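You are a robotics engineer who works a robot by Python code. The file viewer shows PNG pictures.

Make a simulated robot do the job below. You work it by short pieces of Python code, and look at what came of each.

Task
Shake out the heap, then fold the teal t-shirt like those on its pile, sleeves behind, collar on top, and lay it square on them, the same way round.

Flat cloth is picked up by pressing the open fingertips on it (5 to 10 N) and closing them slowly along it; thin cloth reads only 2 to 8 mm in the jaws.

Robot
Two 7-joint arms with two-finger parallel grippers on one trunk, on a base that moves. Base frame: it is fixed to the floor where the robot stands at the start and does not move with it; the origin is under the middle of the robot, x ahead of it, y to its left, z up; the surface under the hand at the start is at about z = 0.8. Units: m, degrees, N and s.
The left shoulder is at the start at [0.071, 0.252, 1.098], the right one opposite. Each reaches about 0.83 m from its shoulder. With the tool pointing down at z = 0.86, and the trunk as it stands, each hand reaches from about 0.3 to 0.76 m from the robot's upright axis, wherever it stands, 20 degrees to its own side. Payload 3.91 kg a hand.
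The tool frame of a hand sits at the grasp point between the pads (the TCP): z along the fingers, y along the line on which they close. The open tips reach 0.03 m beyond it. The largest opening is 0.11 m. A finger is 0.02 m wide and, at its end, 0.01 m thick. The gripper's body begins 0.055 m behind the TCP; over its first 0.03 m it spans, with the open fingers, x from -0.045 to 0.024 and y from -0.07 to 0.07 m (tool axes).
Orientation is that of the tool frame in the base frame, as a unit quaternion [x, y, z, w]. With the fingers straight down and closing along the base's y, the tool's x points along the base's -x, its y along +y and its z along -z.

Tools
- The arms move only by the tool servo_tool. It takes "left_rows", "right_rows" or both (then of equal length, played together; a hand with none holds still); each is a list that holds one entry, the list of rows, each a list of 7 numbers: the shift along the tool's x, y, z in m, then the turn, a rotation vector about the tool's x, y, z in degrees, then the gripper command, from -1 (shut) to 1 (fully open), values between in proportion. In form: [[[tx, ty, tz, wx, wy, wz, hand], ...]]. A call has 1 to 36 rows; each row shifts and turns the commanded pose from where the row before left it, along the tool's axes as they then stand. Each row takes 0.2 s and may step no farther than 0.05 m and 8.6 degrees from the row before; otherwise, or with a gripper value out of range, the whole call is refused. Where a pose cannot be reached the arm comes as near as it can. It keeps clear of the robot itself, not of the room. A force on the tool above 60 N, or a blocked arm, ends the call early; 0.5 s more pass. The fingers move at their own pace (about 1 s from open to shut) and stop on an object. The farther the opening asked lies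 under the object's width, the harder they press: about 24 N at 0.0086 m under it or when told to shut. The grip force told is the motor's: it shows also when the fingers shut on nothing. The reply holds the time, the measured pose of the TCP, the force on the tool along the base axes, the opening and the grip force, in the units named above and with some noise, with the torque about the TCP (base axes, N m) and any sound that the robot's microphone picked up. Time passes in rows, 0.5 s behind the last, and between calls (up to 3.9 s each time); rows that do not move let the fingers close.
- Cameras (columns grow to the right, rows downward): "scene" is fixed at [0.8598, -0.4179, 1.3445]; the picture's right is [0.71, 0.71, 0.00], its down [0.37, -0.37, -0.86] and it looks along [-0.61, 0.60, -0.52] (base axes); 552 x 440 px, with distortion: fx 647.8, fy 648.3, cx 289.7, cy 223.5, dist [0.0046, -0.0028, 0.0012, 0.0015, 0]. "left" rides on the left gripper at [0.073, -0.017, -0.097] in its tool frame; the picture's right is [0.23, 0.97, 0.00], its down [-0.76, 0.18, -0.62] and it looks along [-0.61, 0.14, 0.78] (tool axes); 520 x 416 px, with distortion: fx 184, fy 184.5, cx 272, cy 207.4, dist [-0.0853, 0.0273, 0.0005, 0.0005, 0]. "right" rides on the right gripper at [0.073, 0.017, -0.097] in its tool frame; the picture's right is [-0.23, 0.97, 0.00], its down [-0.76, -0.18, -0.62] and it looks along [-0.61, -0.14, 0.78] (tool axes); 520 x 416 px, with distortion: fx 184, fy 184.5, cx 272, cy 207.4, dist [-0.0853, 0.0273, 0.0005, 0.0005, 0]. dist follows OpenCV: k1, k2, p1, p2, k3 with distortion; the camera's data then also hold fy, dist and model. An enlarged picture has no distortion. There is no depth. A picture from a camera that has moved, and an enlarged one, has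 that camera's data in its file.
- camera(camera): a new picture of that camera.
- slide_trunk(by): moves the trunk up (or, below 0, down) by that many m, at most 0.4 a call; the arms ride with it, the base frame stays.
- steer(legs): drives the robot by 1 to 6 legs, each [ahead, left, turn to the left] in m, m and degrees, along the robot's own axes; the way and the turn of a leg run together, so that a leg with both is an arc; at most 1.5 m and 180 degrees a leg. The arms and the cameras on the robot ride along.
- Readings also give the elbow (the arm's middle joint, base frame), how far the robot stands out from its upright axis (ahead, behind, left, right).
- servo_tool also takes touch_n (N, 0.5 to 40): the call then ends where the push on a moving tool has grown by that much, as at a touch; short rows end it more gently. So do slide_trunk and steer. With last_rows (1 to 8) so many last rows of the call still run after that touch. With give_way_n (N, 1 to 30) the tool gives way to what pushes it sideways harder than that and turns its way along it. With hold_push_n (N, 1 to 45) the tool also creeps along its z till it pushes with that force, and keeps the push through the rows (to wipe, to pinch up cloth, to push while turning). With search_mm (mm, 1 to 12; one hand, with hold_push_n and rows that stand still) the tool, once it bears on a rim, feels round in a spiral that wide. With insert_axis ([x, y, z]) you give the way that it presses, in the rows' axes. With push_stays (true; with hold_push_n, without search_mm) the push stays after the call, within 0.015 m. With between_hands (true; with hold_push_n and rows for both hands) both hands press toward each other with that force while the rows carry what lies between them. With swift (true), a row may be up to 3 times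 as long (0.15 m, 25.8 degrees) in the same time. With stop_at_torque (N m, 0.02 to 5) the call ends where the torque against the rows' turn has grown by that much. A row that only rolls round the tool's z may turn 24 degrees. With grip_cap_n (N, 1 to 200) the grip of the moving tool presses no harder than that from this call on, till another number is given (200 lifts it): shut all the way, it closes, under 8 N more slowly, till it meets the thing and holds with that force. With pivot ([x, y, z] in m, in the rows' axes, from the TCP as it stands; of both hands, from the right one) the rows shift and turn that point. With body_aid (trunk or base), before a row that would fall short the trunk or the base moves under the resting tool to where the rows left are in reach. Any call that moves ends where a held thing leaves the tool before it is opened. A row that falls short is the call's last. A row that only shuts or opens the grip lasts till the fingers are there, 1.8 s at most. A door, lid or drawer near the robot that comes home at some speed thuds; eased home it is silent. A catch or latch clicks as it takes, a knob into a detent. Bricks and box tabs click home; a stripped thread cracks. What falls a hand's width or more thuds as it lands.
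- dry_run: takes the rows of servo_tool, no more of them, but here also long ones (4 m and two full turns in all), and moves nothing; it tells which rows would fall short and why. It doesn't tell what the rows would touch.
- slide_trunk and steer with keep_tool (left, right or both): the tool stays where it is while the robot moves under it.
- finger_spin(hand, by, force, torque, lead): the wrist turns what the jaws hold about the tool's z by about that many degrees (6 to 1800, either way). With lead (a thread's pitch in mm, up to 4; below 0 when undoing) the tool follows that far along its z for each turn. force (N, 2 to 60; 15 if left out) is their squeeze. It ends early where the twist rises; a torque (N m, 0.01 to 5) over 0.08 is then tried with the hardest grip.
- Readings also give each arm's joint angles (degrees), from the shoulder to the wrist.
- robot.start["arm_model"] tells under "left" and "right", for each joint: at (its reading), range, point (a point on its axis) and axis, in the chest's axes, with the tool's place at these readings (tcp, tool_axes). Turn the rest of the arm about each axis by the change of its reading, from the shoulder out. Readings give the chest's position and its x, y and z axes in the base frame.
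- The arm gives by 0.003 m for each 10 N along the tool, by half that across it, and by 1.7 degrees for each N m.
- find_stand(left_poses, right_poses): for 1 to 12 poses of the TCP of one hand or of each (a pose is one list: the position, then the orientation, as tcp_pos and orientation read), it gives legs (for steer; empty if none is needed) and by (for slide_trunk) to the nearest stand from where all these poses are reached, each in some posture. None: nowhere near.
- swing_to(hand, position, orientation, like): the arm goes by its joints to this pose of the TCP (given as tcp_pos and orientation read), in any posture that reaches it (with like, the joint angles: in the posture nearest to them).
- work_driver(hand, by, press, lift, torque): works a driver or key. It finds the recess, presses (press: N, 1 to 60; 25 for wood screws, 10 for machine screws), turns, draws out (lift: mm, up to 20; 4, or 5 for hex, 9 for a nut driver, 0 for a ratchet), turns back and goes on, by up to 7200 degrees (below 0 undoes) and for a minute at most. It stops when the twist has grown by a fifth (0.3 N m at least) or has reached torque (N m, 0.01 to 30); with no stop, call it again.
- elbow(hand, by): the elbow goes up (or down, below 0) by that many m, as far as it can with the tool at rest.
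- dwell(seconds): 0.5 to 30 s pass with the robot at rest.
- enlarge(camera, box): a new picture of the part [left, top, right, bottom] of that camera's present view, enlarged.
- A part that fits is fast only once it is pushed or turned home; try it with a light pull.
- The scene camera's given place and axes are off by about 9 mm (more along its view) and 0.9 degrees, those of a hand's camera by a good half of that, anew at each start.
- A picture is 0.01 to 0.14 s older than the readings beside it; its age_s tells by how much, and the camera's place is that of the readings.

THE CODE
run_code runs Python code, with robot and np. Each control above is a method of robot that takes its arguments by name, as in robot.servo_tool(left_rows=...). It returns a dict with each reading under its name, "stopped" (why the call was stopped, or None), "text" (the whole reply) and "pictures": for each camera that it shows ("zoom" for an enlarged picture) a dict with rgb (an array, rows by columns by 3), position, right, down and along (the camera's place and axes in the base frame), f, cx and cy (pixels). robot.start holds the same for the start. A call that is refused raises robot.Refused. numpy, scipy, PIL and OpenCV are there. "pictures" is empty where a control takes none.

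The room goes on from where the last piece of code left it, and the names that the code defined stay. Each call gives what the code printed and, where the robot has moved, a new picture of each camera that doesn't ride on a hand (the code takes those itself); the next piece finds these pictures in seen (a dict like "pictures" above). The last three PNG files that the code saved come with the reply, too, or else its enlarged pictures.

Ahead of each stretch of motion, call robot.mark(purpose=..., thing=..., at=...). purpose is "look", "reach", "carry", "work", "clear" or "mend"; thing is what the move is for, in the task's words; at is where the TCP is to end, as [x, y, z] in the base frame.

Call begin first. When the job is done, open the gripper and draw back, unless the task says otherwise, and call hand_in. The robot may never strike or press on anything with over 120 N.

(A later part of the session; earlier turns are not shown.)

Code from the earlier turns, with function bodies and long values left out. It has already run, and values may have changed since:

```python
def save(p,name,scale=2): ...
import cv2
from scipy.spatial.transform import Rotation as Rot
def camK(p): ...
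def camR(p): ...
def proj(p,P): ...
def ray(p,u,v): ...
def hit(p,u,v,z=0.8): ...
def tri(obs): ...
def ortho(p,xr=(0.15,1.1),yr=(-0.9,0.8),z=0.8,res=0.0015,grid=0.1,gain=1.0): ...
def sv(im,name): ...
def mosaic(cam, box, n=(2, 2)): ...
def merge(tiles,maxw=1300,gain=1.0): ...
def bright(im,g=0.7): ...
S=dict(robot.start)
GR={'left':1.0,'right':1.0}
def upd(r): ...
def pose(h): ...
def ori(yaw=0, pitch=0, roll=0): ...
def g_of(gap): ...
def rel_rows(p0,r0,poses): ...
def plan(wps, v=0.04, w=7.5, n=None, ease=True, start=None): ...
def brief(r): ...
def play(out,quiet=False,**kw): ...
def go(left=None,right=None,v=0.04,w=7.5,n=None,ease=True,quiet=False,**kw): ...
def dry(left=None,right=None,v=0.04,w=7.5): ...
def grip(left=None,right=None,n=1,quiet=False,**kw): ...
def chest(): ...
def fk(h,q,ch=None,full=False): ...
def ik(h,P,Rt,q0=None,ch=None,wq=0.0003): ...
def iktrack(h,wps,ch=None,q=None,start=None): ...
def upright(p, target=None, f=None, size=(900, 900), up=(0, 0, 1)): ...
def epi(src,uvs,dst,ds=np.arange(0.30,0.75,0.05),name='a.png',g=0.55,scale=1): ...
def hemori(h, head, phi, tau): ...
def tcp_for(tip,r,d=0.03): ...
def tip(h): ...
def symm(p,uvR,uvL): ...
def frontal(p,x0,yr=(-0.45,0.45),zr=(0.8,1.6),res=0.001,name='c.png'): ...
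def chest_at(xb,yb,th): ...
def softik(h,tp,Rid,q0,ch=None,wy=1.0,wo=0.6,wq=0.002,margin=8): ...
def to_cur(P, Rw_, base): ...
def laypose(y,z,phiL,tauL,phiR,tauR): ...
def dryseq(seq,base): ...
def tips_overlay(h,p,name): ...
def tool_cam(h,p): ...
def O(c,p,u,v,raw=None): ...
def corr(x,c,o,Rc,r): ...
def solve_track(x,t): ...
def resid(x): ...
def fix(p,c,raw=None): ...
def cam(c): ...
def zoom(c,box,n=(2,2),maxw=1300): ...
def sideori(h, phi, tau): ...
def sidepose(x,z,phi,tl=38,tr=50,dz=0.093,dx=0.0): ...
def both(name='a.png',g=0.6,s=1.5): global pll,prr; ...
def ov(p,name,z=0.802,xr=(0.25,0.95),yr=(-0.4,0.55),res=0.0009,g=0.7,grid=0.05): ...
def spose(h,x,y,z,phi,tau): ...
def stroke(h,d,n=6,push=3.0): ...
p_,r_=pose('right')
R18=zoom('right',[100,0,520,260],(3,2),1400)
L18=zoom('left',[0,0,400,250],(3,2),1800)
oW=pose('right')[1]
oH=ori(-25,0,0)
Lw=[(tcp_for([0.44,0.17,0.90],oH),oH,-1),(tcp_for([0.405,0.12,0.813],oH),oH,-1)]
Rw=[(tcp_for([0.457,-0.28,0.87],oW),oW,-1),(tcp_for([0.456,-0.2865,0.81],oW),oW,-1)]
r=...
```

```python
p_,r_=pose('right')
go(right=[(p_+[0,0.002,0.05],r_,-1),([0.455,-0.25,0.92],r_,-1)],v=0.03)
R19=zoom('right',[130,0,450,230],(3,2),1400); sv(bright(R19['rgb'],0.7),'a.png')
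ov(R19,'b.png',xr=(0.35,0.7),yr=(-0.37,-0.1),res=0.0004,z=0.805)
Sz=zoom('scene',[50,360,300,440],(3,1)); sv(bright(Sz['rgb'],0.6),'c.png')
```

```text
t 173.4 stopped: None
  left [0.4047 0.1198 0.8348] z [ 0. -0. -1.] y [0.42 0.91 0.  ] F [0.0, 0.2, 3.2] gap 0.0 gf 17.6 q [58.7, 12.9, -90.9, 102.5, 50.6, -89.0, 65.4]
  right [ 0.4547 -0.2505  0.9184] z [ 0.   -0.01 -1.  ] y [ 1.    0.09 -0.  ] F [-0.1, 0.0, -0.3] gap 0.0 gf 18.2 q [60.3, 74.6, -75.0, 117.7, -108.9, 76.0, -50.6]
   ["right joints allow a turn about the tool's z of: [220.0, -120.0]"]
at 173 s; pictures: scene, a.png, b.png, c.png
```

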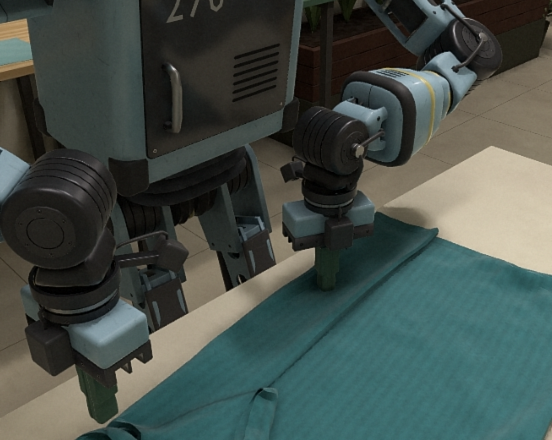

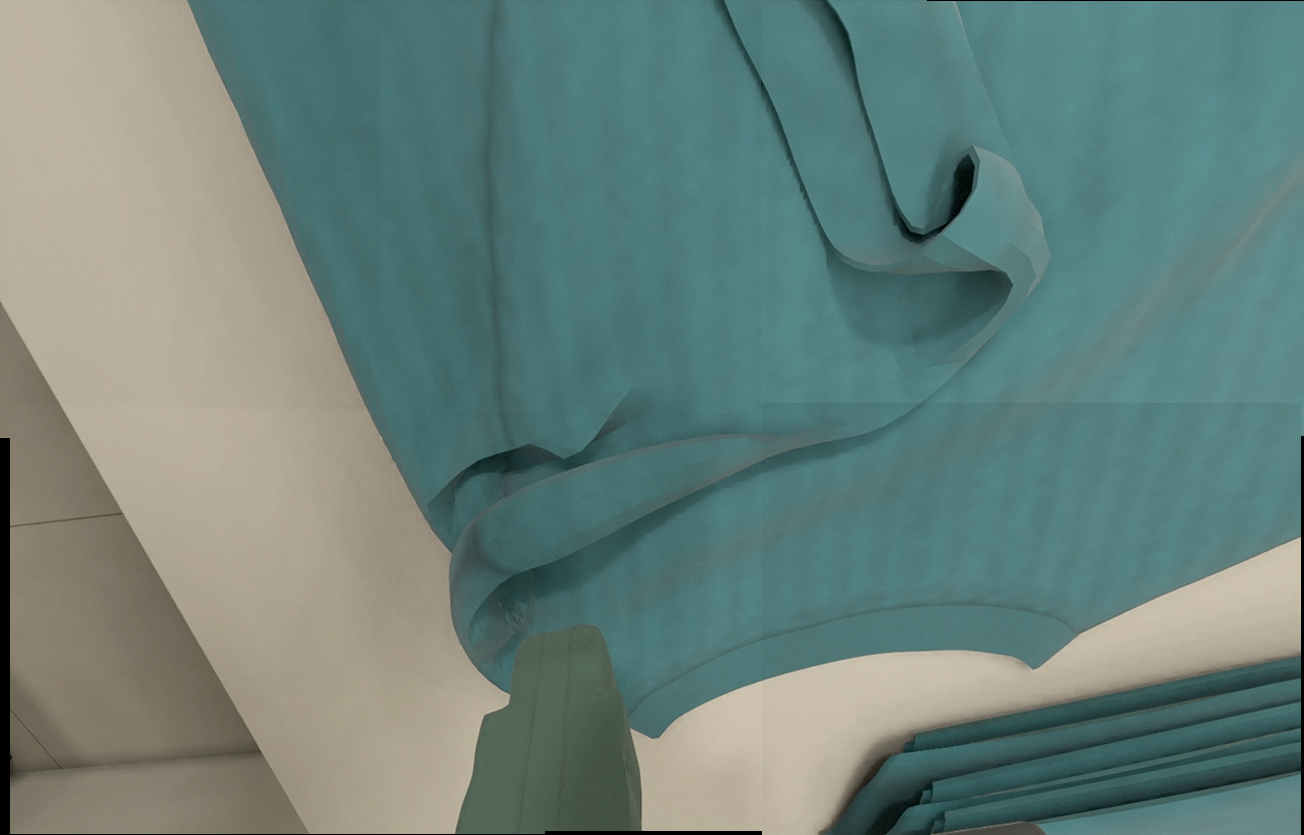

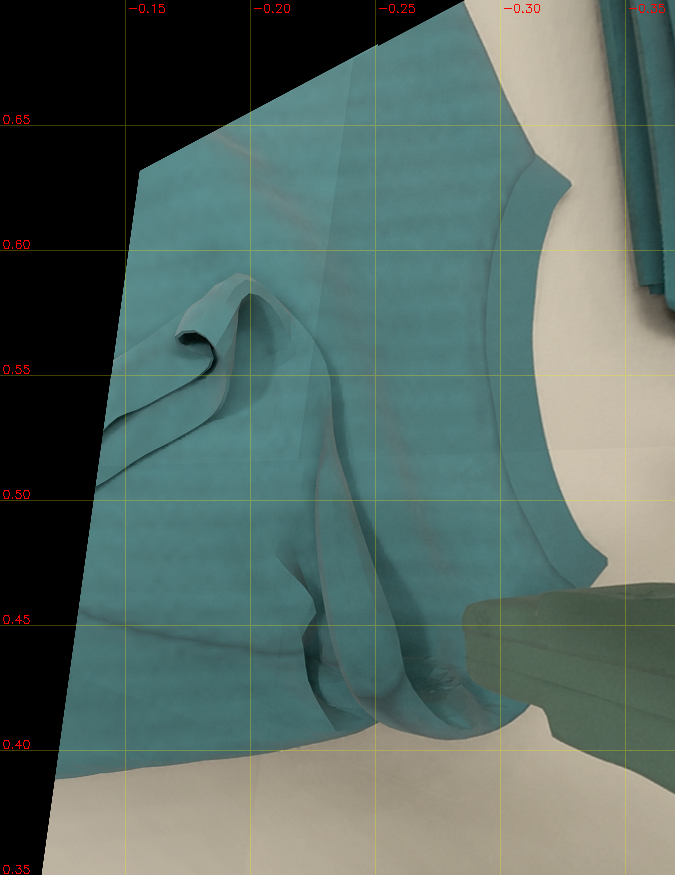

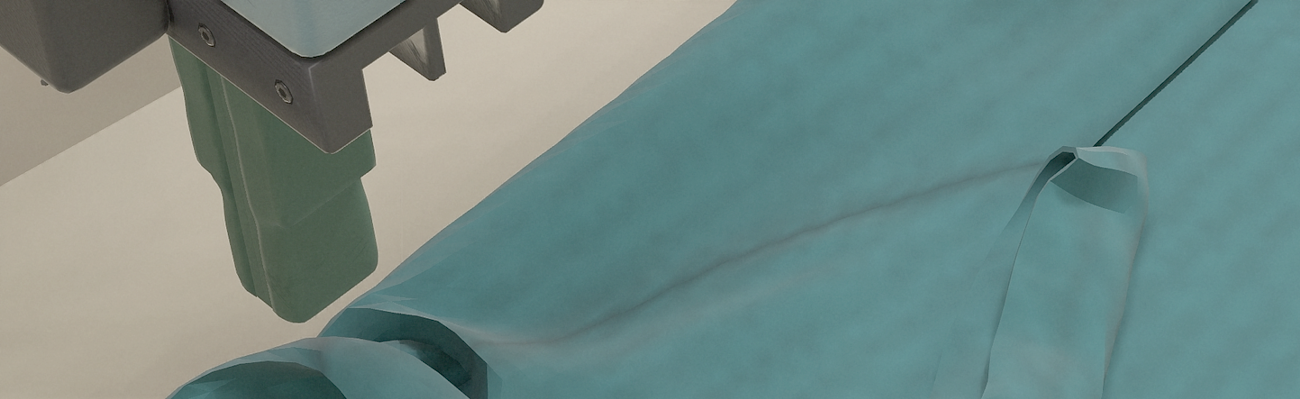

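```python
X,e=tri([(R19,478,553),(Sz,322,345)]); print(X,e)
X2,e=tri([(R19,475,460),(Sz,400,309)]); print(X2,e)
oW=pose('right')[1]
robot.mark(purpose='mend',thing='teal t-shirt: lay the flap edge over',at=[0.445,-0.305,0.842])
z0=float(np.clip(X[2]-0.011,0.818,0.828)); print(z0)
go(right=[(tcp_for([0.437,-0.212,0.855],oW),oW,-1),(tcp_for([0.436,-0.213,z0],oW),oW,-1)],v=0.025,quiet=True)
go(right=[(tcp_for([0.44,-0.255,z0-0.002],oW),oW,-1),(tcp_for([0.447,-0.285,0.815],oW),oW,-1),(tcp_for([0.452,-0.31,0.812],oW),oW,-1)],v=0.014)
save(cam('right'),'a.png')
```

```text
[ 0.43034261 -0.23756635  0.84704531] [0.0005, 0.0005]
[ 0.43229871 -0.21750645  0.84216655] [0.0038, 0.0038]
0.828
t 176.8 stopped: None
  left [0.4047 0.1198 0.8348] z [ 0. -0. -1.] y [0.42 0.91 0.  ] F [0.2, 0.6, 3.4] gap 0.0 gf 17.1 q [58.8, 12.9, -90.9, 102.6, 50.5, -89.1, 65.4]
  right [ 0.4514 -0.3106  0.8419] z [-0. -0. -1.] y [ 1.    0.08 -0.  ] F [0.0, 0.1, -0.6] gap 0.0 gf 18.2 q [54.8, 75.0, -80.2, 104.9, -110.3, 62.6, -60.8]
   ["right joints allow a turn about the tool's z of: [230.0, -110.0]"]
at 177 s; pictures: scene, a.png
```

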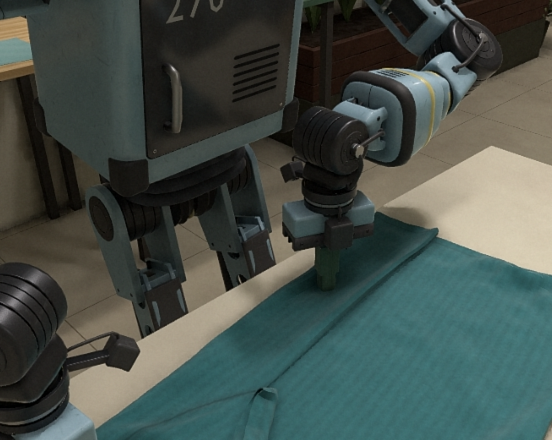

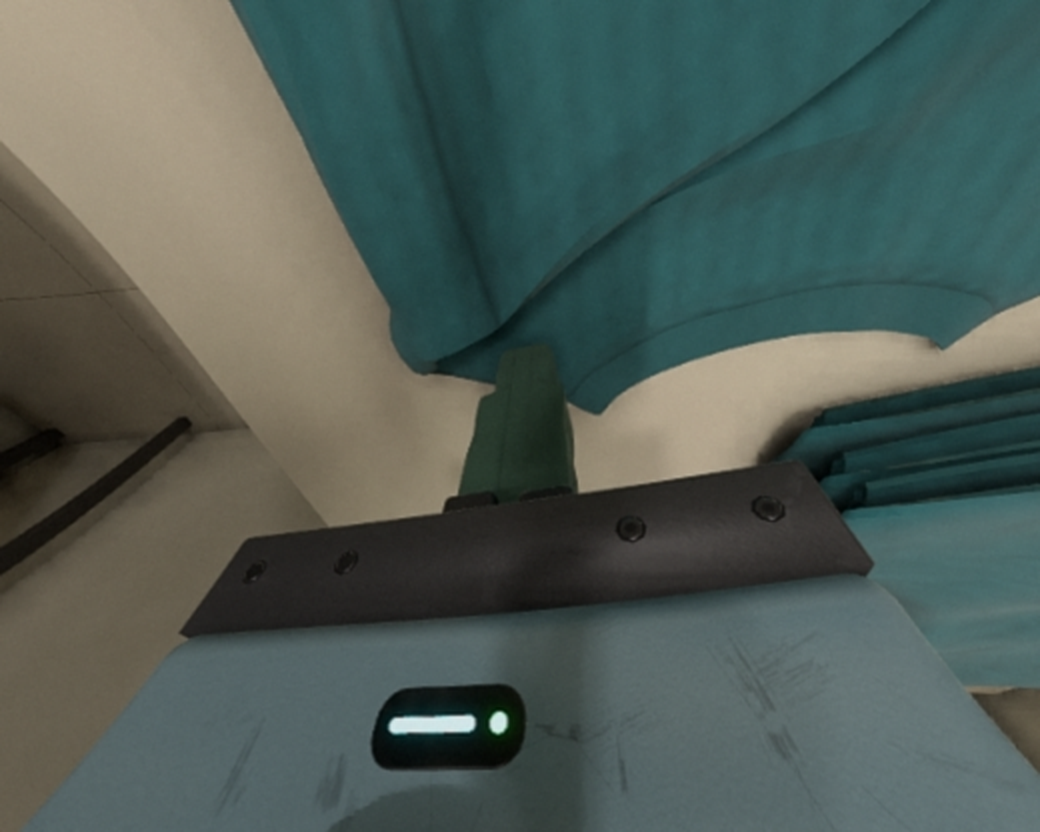

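```python
p_,r_=pose('right')
robot.mark(purpose='mend',thing='teal t-shirt: curled cuff of the near sleeve',at=[0.50,-0.20,0.93])
oC=ori(-40,0,0)
go(right=[(p_+[0,0.0,0.04],r_,-1),([0.50,-0.20,0.93],oC,-1)],v=0.03)
R20=zoom('right',[100,0,520,250],(3,2),1400); sv(bright(R20['rgb'],0.7),'a.png')
ov(R20,'b.png',xr=(0.35,0.8),yr=(-0.37,0.0),res=0.0005,z=0.805)
Sz=zoom('scene',[180,360,350,440],(2,1)); sv(bright(Sz['rgb'],0.6),'c.png')
```

```text
t 179.0 stopped: None
  left [0.4047 0.1198 0.8348] z [ 0. -0. -1.] y [0.42 0.91 0.  ] F [0.2, 0.5, 3.5] gap 0.0 gf 17.7 q [58.7, 12.9, -90.9, 102.5, 50.6, -89.1, 65.4]
  right [ 0.4991 -0.1989  0.9306] z [ 0.  0. -1.] y [0.64 0.77 0.  ] F [-0.1, -0.4, -0.4] gap 0.0 gf 19.2 q [67.3, 64.0, -77.4, 112.9, -108.1, 81.2, -91.3]
   ["right joints allow a turn about the tool's z of: [270.0, -80.0]"]
at 179 s; pictures: scene, a.png, b.png, c.png
```

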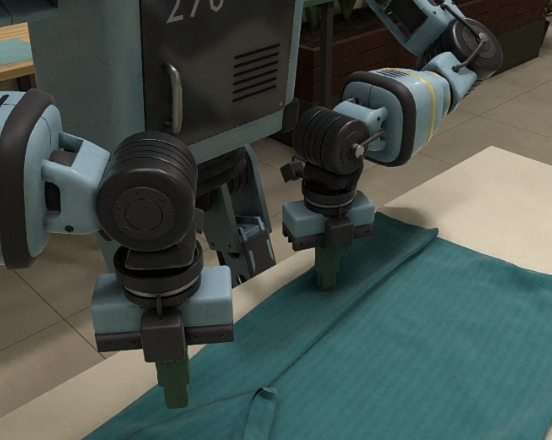

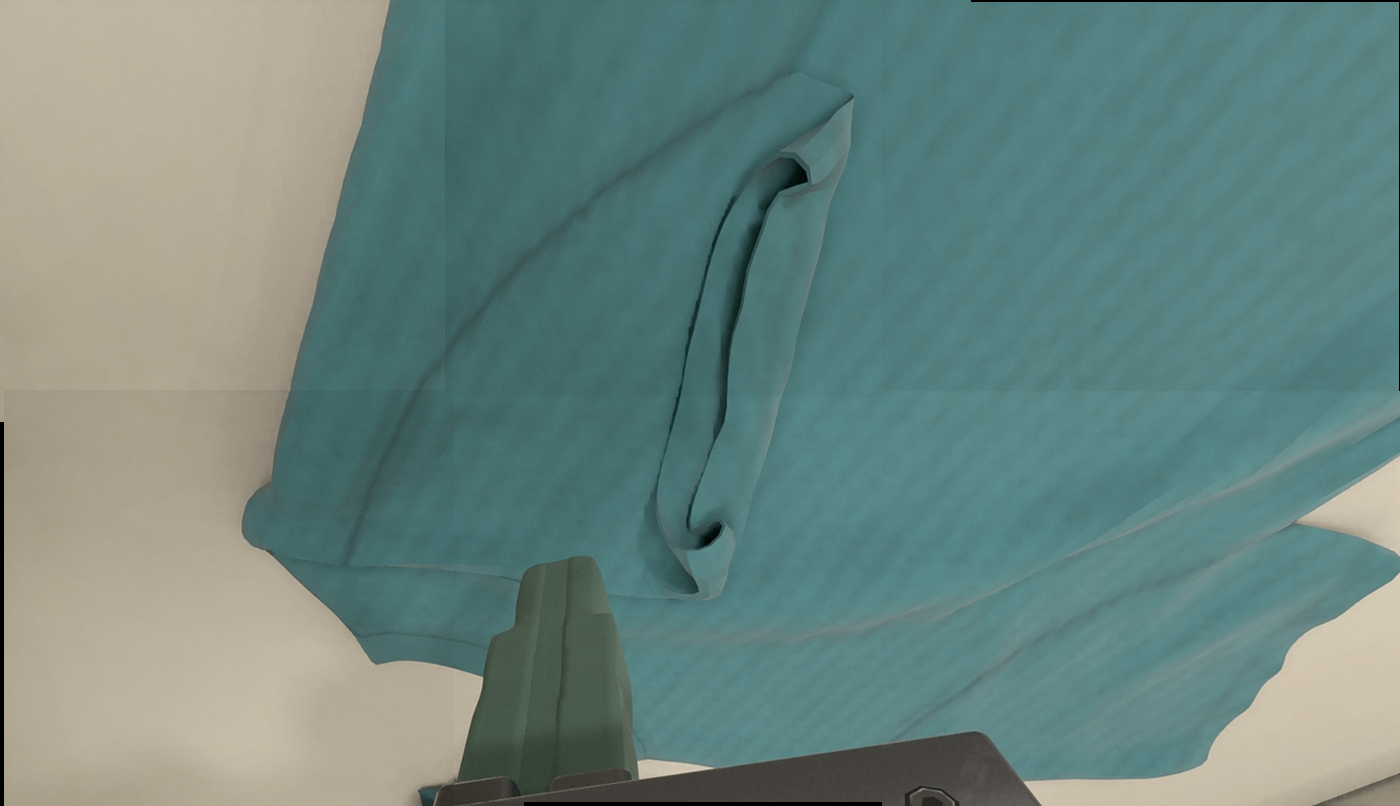

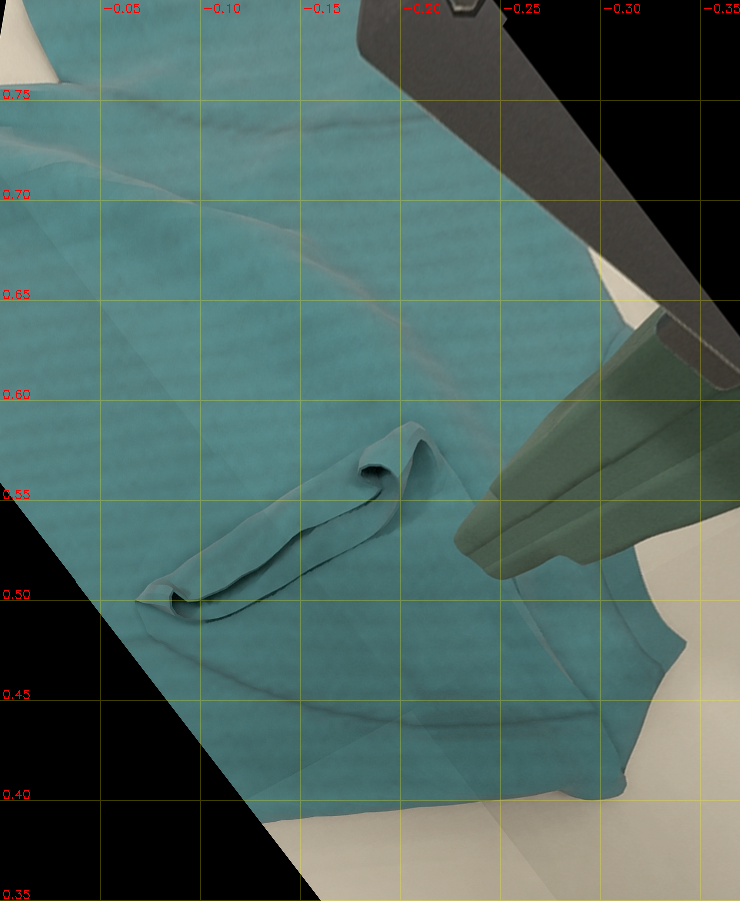

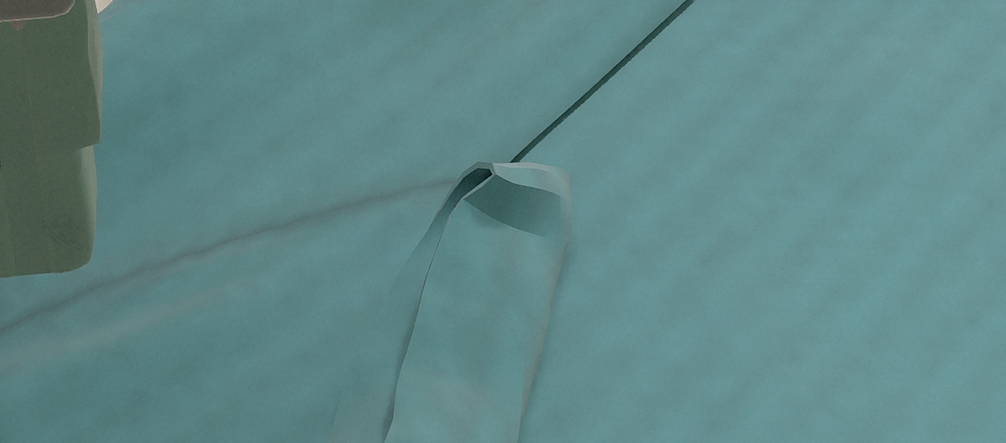

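```python
oLh=ori(-80,0,0); oRs=ori(-40,28,0)
pL,rL=pose('left')
Lw=[(pL+[0,0,0.06],rL,-1),(tcp_for([0.56,0.29,0.97],ori(-55,0,0)),ori(-55,0,0),g_of(0.03)),(tcp_for([0.655,0.355,1.02],oLh),oLh,g_of(0.055))]
Rw=[(tcp_for([0.56,-0.18,0.94],ori(-40,6,0)),ori(-40,6,0),-1),(tcp_for([0.70,-0.12,1.0],ori(-40,18,0)),ori(-40,18,0),g_of(0.03)),(tcp_for([0.80,-0.06,1.03],oRs),oRs,g_of(0.055))]
r=dry(left=Lw,right=Rw); iktrack('left',Lw); iktrack('right',Rw)
if 'every row' in r['text']:
    robot.mark(purpose='reach',thing='teal t-shirt: far sleeve and far hem corner',at=[0.84,-0.05,0.83])
    go(left=Lw,right=Rw,quiet=True)
    r=upd(robot.slide_trunk(by=-0.12)); brief(r); print(S['chest position'],S['chest axes'])
    both()
    R21=zoom('right',[60,0,520,250],(3,2),1800); L21=zoom('left',[0,0,460,250],(3,2),1800)
    ov(R21,'b.png',xr=(0.55,1.0),yr=(-0.35,0.15),res=0.0005); ov(L21,'c.png',xr=(0.3,0.85),yr=(-0.1,0.5),res=0.0006)
```

```text
14 rows: every row is in reach
0 [0.4  0.12 0.86] [ 60.  13. -90. 105.  52. -92.  67.] 0.0 0.0
4 [0.45 0.18 0.95] [ 70.  22. -82. 113.  66. -97.  49.] 0.0 0.0
8 [0.57 0.3  1.01] [ 79.  36. -76. 100.  76. -95.   4.] 0.0 0.0
12 [0.66 0.36 1.05] [ 87.  34. -75.  79.  79. -97. -36.] 0.0 0.0
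0 [ 0.51 -0.19  0.94] [  69.   62.  -77.  112. -109.   83.  -91.] 0.0 0.0
4 [ 0.63 -0.14  1.01] [  81.   43.  -77.   94. -115.   92.  -91.] 0.0 0.0
8 [ 0.76 -0.07  1.05] [  90.   20.  -81.   62. -124.   88.  -98.] 0.0 0.0
10 [ 0.79 -0.05  1.06] [  91.   11.  -82.   48. -126.   84. -102.] 0.0 0.0
t 184.6 stopped: None
  left [0.6563 0.354  0.9284] z [-0.  0. -1.] y [ 0.99  0.17 -0.  ] F [0.0, 0.2, 0.0] gap 0.0554 gf 0.1 q [89.7, 34.5, -50.8, 96.2, 67.9, -113.4, -31.2]
  right [ 0.7895 -0.0507  0.9377] z [ 0.36 -0.31 -0.88] y [ 0.64  0.77 -0.  ] F [-0.4, -1.4, 0.4] gap 0.0554 gf 0.1 q [114.2, 21.3, -87.9, 72.9, -121.5, 90.7, -88.6]
[0.168, 0.1295, 1.1358] [[0.8856, 0.0012, -0.4644], [-0.0014, 1.0, 0.0], [0.4644, 0.0007, 0.8856]]
at 185 s; pictures: scene, a.png, b.png, c.png
```

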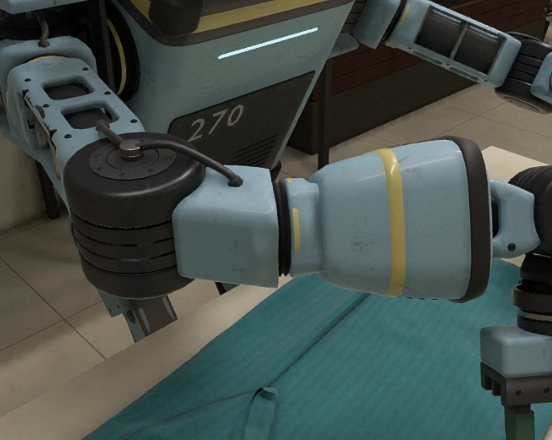

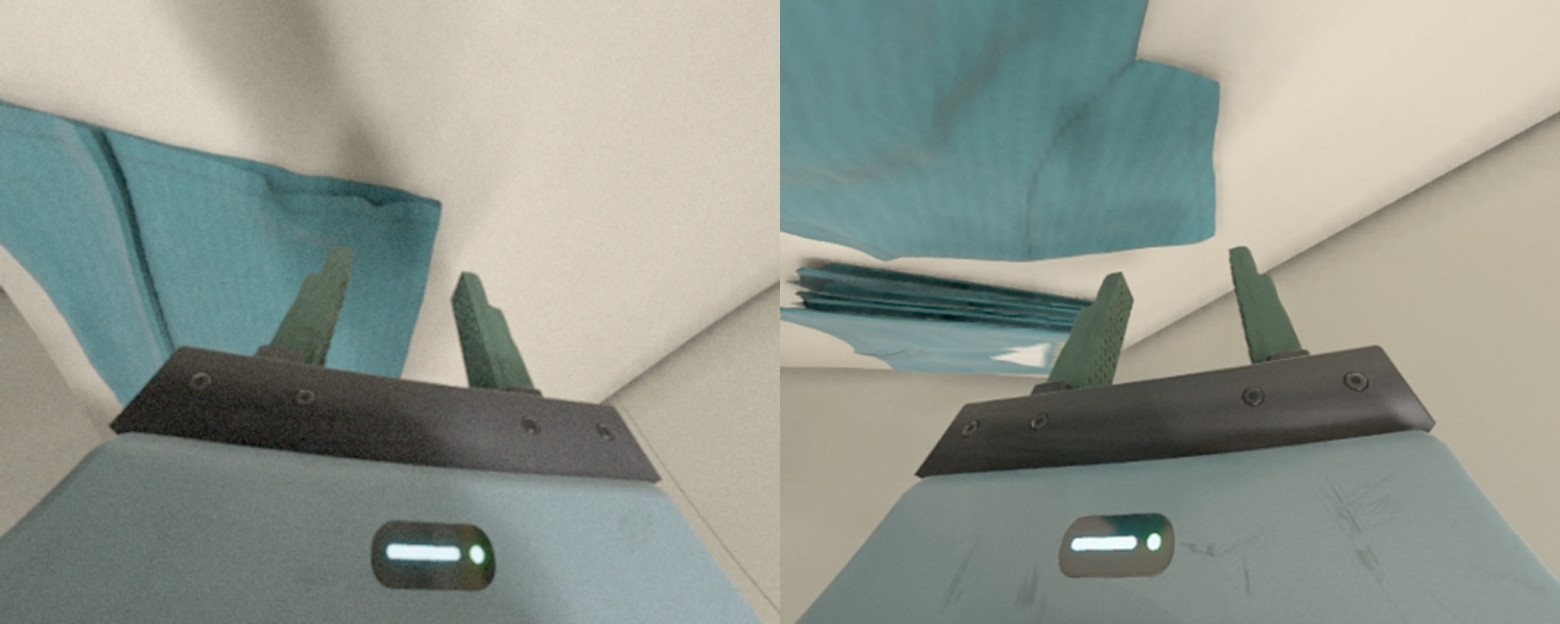

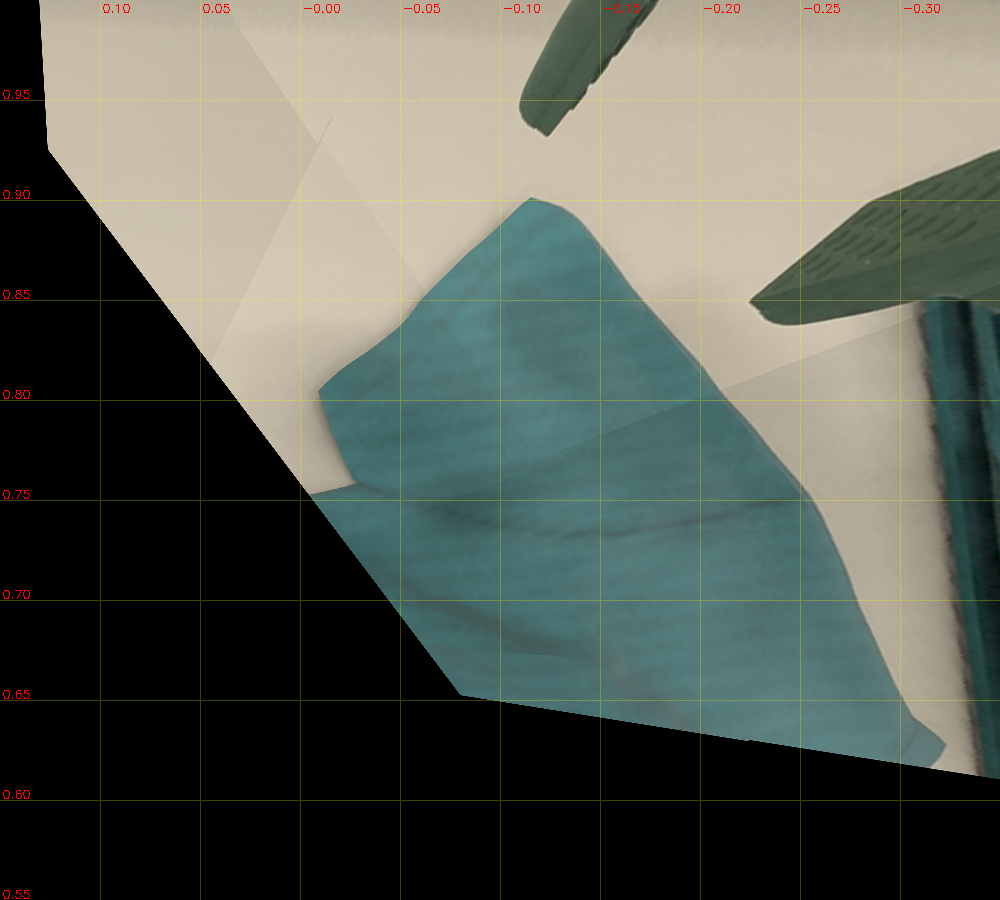

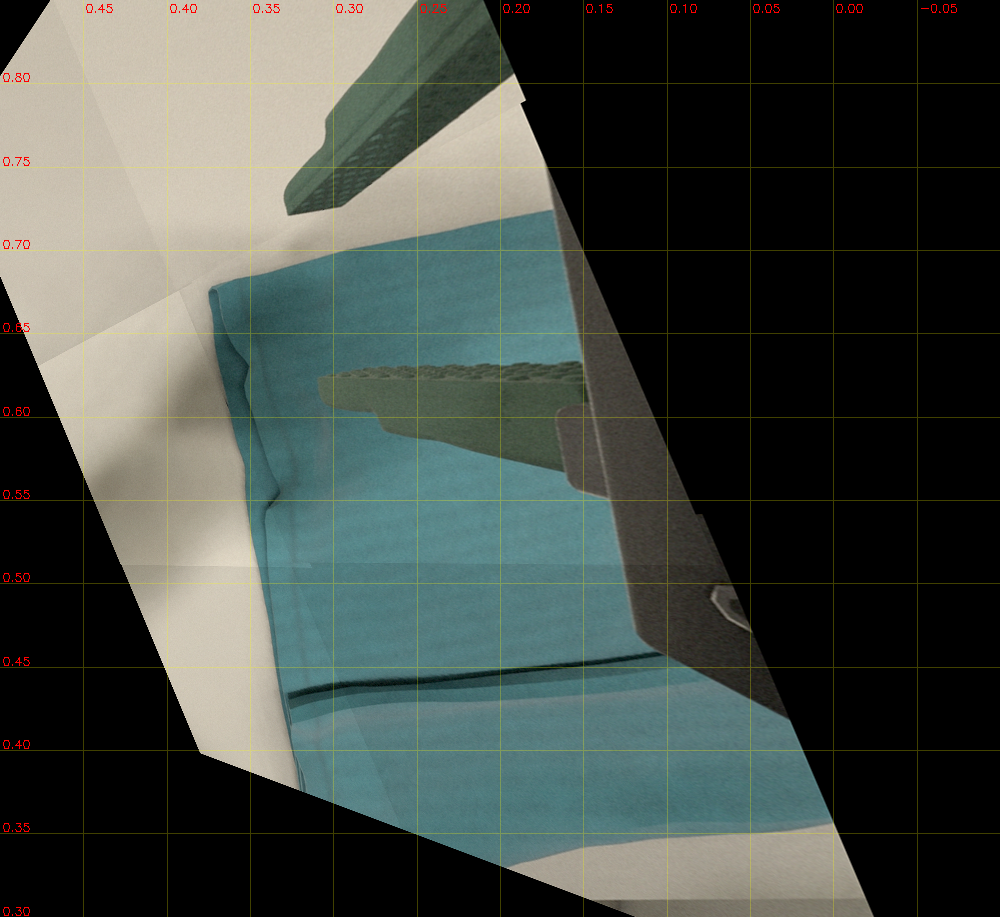

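```python
def hv(a): return np.array([np.cos(np.radians(a)),np.sin(np.radians(a)),0])
oLh=ori(-76,0,0); oRs=ori(-46,24,0); nL=hv(14); nR=hv(44)
cL=np.array([0.686,0.345,0.809])-0.024*nL; cR=np.array([0.872,-0.085,0.813])-0.024*nR
Lw=[(tcp_for(cL+[0,0,0.035],oLh),oLh,g_of(0.036)),(tcp_for(cL,oLh),oLh,g_of(0.036))]
Rw=[(tcp_for(cR+[-0.008,0.005,0.035],oRs),oRs,g_of(0.036)),(tcp_for(cR,oRs),oRs,g_of(0.036))]
r=dry(left=Lw,right=Rw)
def pinch(shifts,gap0,push=6.0,settle=4):
    # press, then close slowly; shifts: {hand: world shift of the tool while closing}
    a={}
    gaps=list(np.arange(gap0-0.006,0.011,-0.006))+[0,0,0]
    w=np.diff([0]+[min(1,(gap0-max(g,0.004))/(gap0-0.004)) for g in gaps[:-3]]+[(gap0-0.008)/(gap0-0.004),1,1])
    for h,s in shifts.items():
        v=pose(h)[1].inv().apply(s)
        a[h+'_rows']=[[[0,0,0,0,0,0,g_of(gap0)]]*settle+[[*map(float,v*k),0,0,0,g_of(g)] for k,g in zip(w,gaps)]]; GR[h]=-1
    r=upd(robot.servo_tool(**a,hold_push_n=push)); brief(r); print([np.round(tip(h),4) for h in shifts]); return r
if 'every row' in r['text']:
    robot.mark(purpose='reach',thing='teal t-shirt: far sleeve and far hem corner',at=list(Rw[-1][0]))
    go(left=Lw,right=Rw,v=0.025)
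    pinch({'left':-0.015*nL,'right':-0.015*nR},0.036)
    both()
```

```text
5 rows: every row is in reach
t 186.6 stopped: None
  left [0.6632 0.3394 0.8378] z [ 0. -0. -1.] y [ 0.97  0.24 -0.  ] F [0.0, 0.1, 0.1] gap 0.0355 gf 0.1 q [87.6, 35.1, -63.3, 91.4, 66.0, -98.2, -27.3]
  right [ 0.8463 -0.0926  0.8389] z [ 0.28 -0.29 -0.91] y [0.72 0.7  0.  ] F [-0.7, -1.1, 0.4] gap 0.0349 gf 0.1 q [106.2, 11.1, -88.1, 39.3, -120.5, 75.5, -100.7]
   ["left joints allow a turn about the tool's z of: [150.0, -210.0]", "right joints allow a turn about the tool's z of: [280.0, -70.0]"]
t 189.1 stopped: None
  left [0.649  0.3358 0.834 ] z [ 0.   -0.01 -1.  ] y [0.97 0.25 0.  ] F [1.5, 0.8, 5.7] gap 0.004 gf 5.5 q [86.1, 36.1, -63.2, 94.9, 65.6, -98.2, -24.7]
  right [ 0.8383 -0.1041  0.8336] z [ 0.29 -0.29 -0.91] y [0.72 0.69 0.01] F [1.1, -0.8, 7.4] gap 0.004 gf 6.7 q [105.6, 14.8, -88.5, 44.8, -121.1, 75.6, -98.2]
   ["left joints allow a turn about the tool's z of: [150.0, -210.0]", "right joints allow a turn about the tool's z of: [280.0, -70.0]"]
[array([0.6491, 0.3356, 0.804 ]), array([ 0.8469, -0.1127,  0.8062])]
at 189 s; pictures: scene, a.png
```

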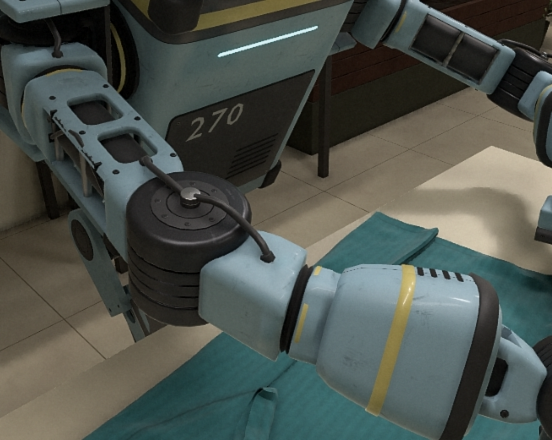

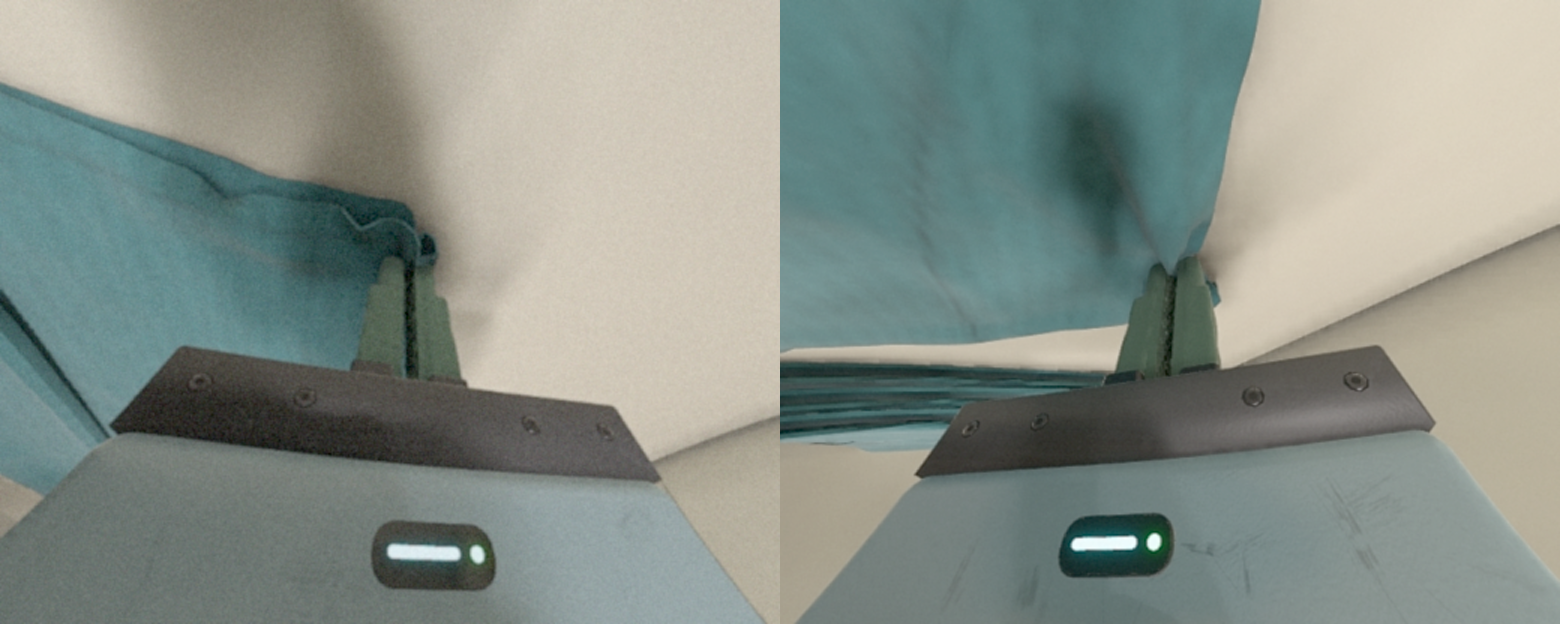

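```python
zl=zoom('left',[215,110,320,215],(1,1)); zr=zoom('right',[215,110,320,225],(1,1))
sv(np.hstack([cv2.resize(bright(z['rgb'],0.55),(780,626),interpolation=cv2.INTER_CUBIC) for z in(zl,zr)]),'a.png')
```

```text
at 189 s; pictures: a.png
```

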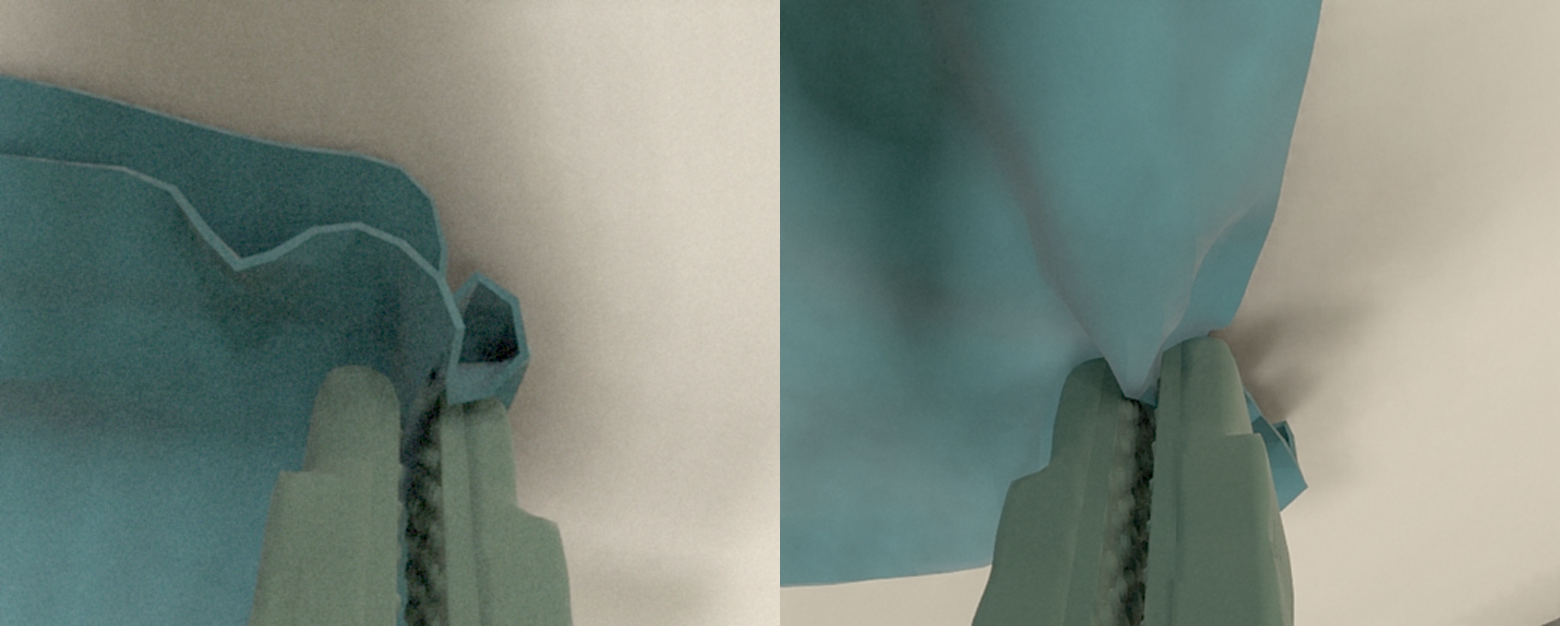

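```python
n_=np.array([0.987,0.16,0]); up=np.array([0,0,1.]); F0=np.array([0.646,-0.05,0.803])
def foot(P): d=(P-F0)@n_; f=P-d*n_; f[2]=0.803; return f,d
FL,dL=foot(tip('left')); FR,dR=foot(tip('right')); print(FL,dL,FR,dR)
def tilt(yaw,t):
    # fingers close along heading yaw+90 and lean toward it by t
    o=ori(yaw,0,0); return Rot.from_rotvec(np.radians(t)*np.cross([0,0,-1],hv(yaw+90)))*o
def wp(P,o,g=-1): return (tcp_for(P,o),o,g)
Lw=[wp(FL+0.66*dL*n_+0.62*dL*up,tilt(-78,0)),wp(FL+0.93*dL*up,tilt(-81,10)),wp(FL-0.52*dL*n_+0.62*dL*up,tilt(-83,27)),wp(FL-(dL-0.011)*n_+0.016*up,tilt(-85,42))]
Rw=[wp(FR+0.56*dR*n_+0.55*dR*up,ori(-62,14,0)),wp(FR+0.92*dR*up,tilt(-81,8)),wp(FR-0.52*dR*n_+0.55*dR*up,tilt(-98,25)),wp(FR-(dR-0.013)*n_+0.026*up,tilt(-112,42))]
print(Lw[-1][1].apply([0,0,1]),Rw[-1][1].apply([0,0,1]))
r=dry(left=Lw,right=Rw); iktrack('left',Lw); iktrack('right',Rw)
```

```text
[0.58517959 0.32527939 0.803     ] 0.06476782067730194 [ 0.66109383 -0.14283821  0.803     ] 0.18830048877292044
[ 0.66658436  0.05831857 -0.74314483] [ 0.62040709 -0.25066074 -0.74314483]
15 rows: right hand would fall short: row 12, 13, 14, 15 (row 12: joint 4 at its end (1 is at the shoulder); short by 0.007 m and 1.0 degrees; the last pose is in reach with the trunk moved by 0.05 m; with body_aid the robot looks for a place from which the rows are in reach)
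0 [0.64 0.33 0.85] [  87.   37.  -62.   98.   67. -100.  -24.] 0.0 0.0
4 [0.55 0.32 0.88] [  83.   46.  -66.  132.   49. -102.   -8.] 0.0 0.0
8 [0.51 0.31 0.84] [ 70.  47. -78. 142.   9. -99.  -4.] 0.005 0.6
0 [ 0.83 -0.11  0.85] [ 107.   17.  -88.   50. -120.   79.  -95.] 0.0 0.0
4 [ 0.73 -0.13  0.96] [ 112.   35.  -78.   81. -106.   99.  -70.] 0.0 0.0
8 [ 0.61 -0.15  0.98] [ 107.   59.  -70.  119. -103.   94.  -34.] 0.0 0.0
12 [ 0.5  -0.16  0.88] [  78.   65.  -70.  142. -144.   96.   -1.] 0.031 5.5
14 [ 0.47 -0.16  0.85] [  87.   60.  -97.  142. -162.  101.   19.] 0.043 6.0
at 189 s; pictures: scene
```

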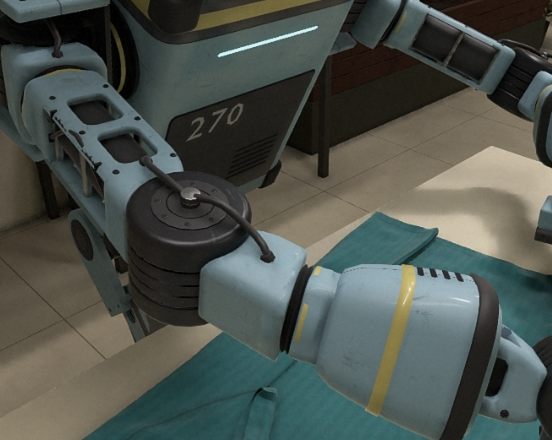

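```python
def lean(yaw,t,side):
    # as tilt, with a further lean about the closing line
    return tilt(yaw,t)*Rot.from_euler('y',side,degrees=True)
for t,sd in((30,22),(26,22),(22,18)):
    Lw=[wp(FL+0.66*dL*n_+0.62*dL*up,tilt(-78,0)),wp(FL+0.93*dL*up,tilt(-81,9)),wp(FL-0.52*dL*n_+0.62*dL*up,tilt(-83,24)),wp(FL-(dL-0.011)*n_+0.015*up,tilt(-85,37))]
    Rw=[wp(FR+0.56*dR*n_+0.55*dR*up,ori(-62,12,0)),wp(FR+0.92*dR*up,lean(-81,6,4)),wp(FR-0.52*dR*n_+0.55*dR*up,lean(-96,t*.6,sd*.6)),wp(FR-(dR-0.013)*n_+0.024*up,lean(-108,t,sd))]
    print(Rw[-1][1].apply([0,0,1])); r=dry(left=Lw,right=Rw)
    if 'every row' in r['text']:
        robot.mark(purpose='work',thing='teal t-shirt: fold the far side and sleeve over the back',at=list(Rw[-1][0]))
        go(left=Lw,right=Rw,v=0.03,w=6); both(); break
```

```text
[ 0.55666193  0.21301426 -0.80296477]
15 rows: right hand would fall short: row 14, 15 (row 14: joint 4 at its end (1 is at the shoulder); short by 0.027 m and 4.0 degrees; the last pose is in reach with the trunk moved by 0.05 m; with body_aid the robot looks for a place from which the rows are in reach)
[ 0.50231734  0.23067188 -0.83334733]
15 rows: right hand would fall short: row 14, 15 (row 14: joint 4 at its end (1 is at the shoulder); short by 0.01 m and 1.0 degrees; the last pose is in reach with the trunk moved by 0.05 m; with body_aid the robot looks for a place from which the rows are in reach)
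[ 0.43432635  0.18379851 -0.88180425]
15 rows: right hand would fall short: row 15 (row 15: joint 4 at its end (1 is at the shoulder); short by 0.013 m and 2.0 degrees; the last pose is in reach with the trunk moved by 0.05 m; with body_aid the robot looks for a place from which the rows are in reach)
at 189 s; pictures: scene
```

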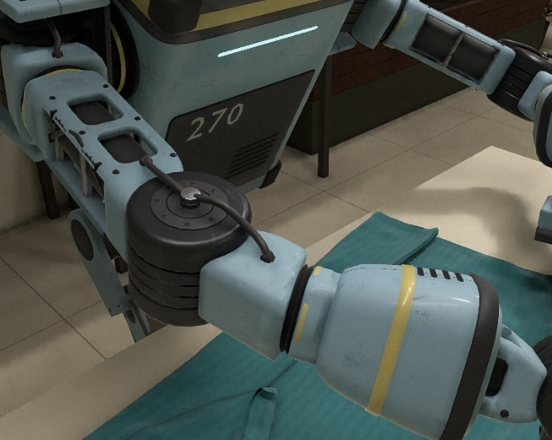

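```python
Lw=[wp(FL+0.66*dL*n_+0.62*dL*up,tilt(-78,0)),wp(FL+0.93*dL*up,tilt(-81,9)),wp(FL-0.52*dL*n_+0.62*dL*up,tilt(-83,25)),wp(FL-(dL-0.011)*n_+0.015*up,tilt(-85,40))]
Rw=[wp(FR+0.56*dR*n_+0.55*dR*up,ori(-62,12,0)),wp(FR+0.92*dR*up,lean(-81,6,0)),wp(FR-0.52*dR*n_+0.55*dR*up,lean(-96,22,6)),wp(FR-(dR-0.013)*n_+0.024*up,lean(-108,38,10))]
robot.mark(purpose='work',thing='teal t-shirt: fold the far side and sleeve over the back',at=list(Rw[-1][0]))
r=go(left=Lw[:2],right=Rw[:2],v=0.03,w=6)
if not r['stopped']:
    r=upd(robot.slide_trunk(by=0.11,keep_tool='both')); brief(r); print(S['chest position'])
    r=dry(left=Lw[2:],right=Rw[2:]); both()
```

```text
t 191.7 stopped: None
  left [0.5803 0.3239 0.8891] z [ 0.15  0.03 -0.99] y [0.98 0.15 0.15] F [0.1, -0.3, 0.0] gap 0.0036 gf 4.6 q [86.2, 42.3, -61.8, 119.4, 63.7, -104.0, -14.9]
  right [ 0.6588 -0.1445  1.0038] z [ 0.1   0.01 -0.99] y [0.98 0.16 0.1 ] F [-0.1, -0.1, -0.5] gap 0.0038 gf 5.5 q [110.9, 48.9, -69.7, 99.7, -95.8, 101.5, -50.1]
   ["left joints allow a turn about the tool's z of: [160.0, -190.0]", "right joints allow a turn about the tool's z of: [220.0, -120.0]"]
t 194.2 stopped: None
  left [0.5796 0.324  0.8887] z [ 0.15  0.02 -0.99] y [0.98 0.15 0.15] F [0.2, -0.4, -0.2] gap 0.0036 gf 4.5 q [66.5, 38.7, -74.5, 100.6, 55.3, -84.8, -22.0]
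  right [ 0.6586 -0.1445  1.0028] z [ 0.1   0.01 -1.  ] y [0.98 0.16 0.1 ] F [-0.4, -0.1, -0.3] gap 0.0038 gf 5.8 q [88.2, 43.6, -81.1, 86.1, -101.8, 85.1, -57.1]
[0.1151, 0.1295, 1.2518]
8 rows: right hand would fall short: row 7, 8 (row 7: joint 5 at its end (1 is at the shoulder); short by 0.018 m and 3.0 degrees; another posture of the arm reaches the last pose; with body_aid the robot looks for a place from which the rows are in reach)
at 195 s; pictures: scene, a.png
```

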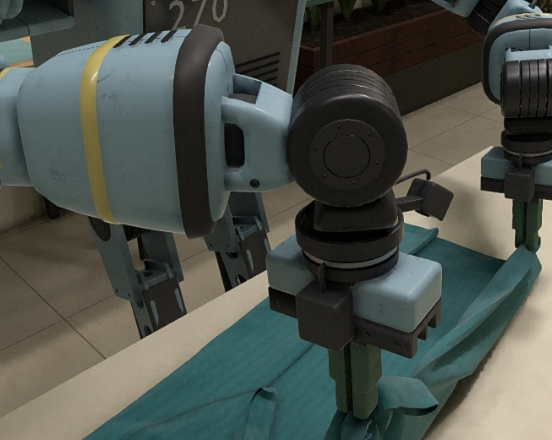

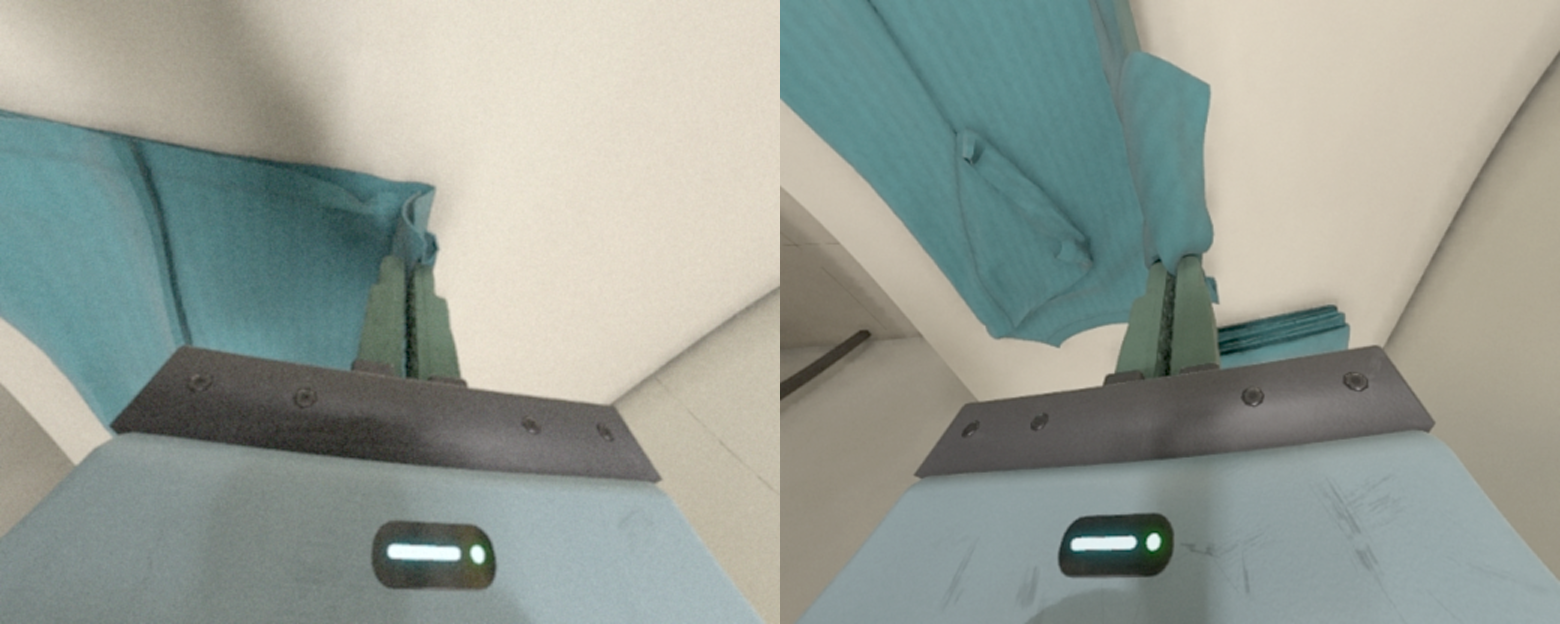

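```python
for t,sd in((38,22),(33,20),(28,16),(22,12)):
    Rw2=[wp(FR-0.52*dR*n_+0.56*dR*up,lean(-94,t*.6,sd*.6)),wp(FR-(dR-0.013)*n_+0.024*up,lean(-104,t,sd))]
    r=dry(left=Lw[2:],right=Rw2)
    if 'every row' in r['text']:
        print(t,sd); go(left=Lw[2:],right=Rw2,v=0.028,w=6); both(); break
```

```text
8 rows: every row is in reach
38 22
t 198.2 stopped: None
  left [0.5137 0.3154 0.8415] z [ 0.64  0.06 -0.77] y [0.76 0.06 0.64] F [0.8, -0.2, 0.3] gap 0.0034 gf 5.0 q [51.6, 44.5, -85.9, 119.6, 4.0, -78.4, -0.4]
  right [ 0.4693 -0.1789  0.8501] z [ 0.64  0.23 -0.73] y [ 0.77 -0.19  0.61] F [0.0, -1.6, 1.0] gap 0.0038 gf 5.7 q [-3.9, 62.3, -25.7, 125.0, -163.0, 39.3, -25.3]
   ["left joints allow a turn about the tool's z of: [220.0, -240.0]", "right joints allow a turn about the tool's z of: [190.0, -150.0]"]
at 198 s; pictures: scene, a.png
```

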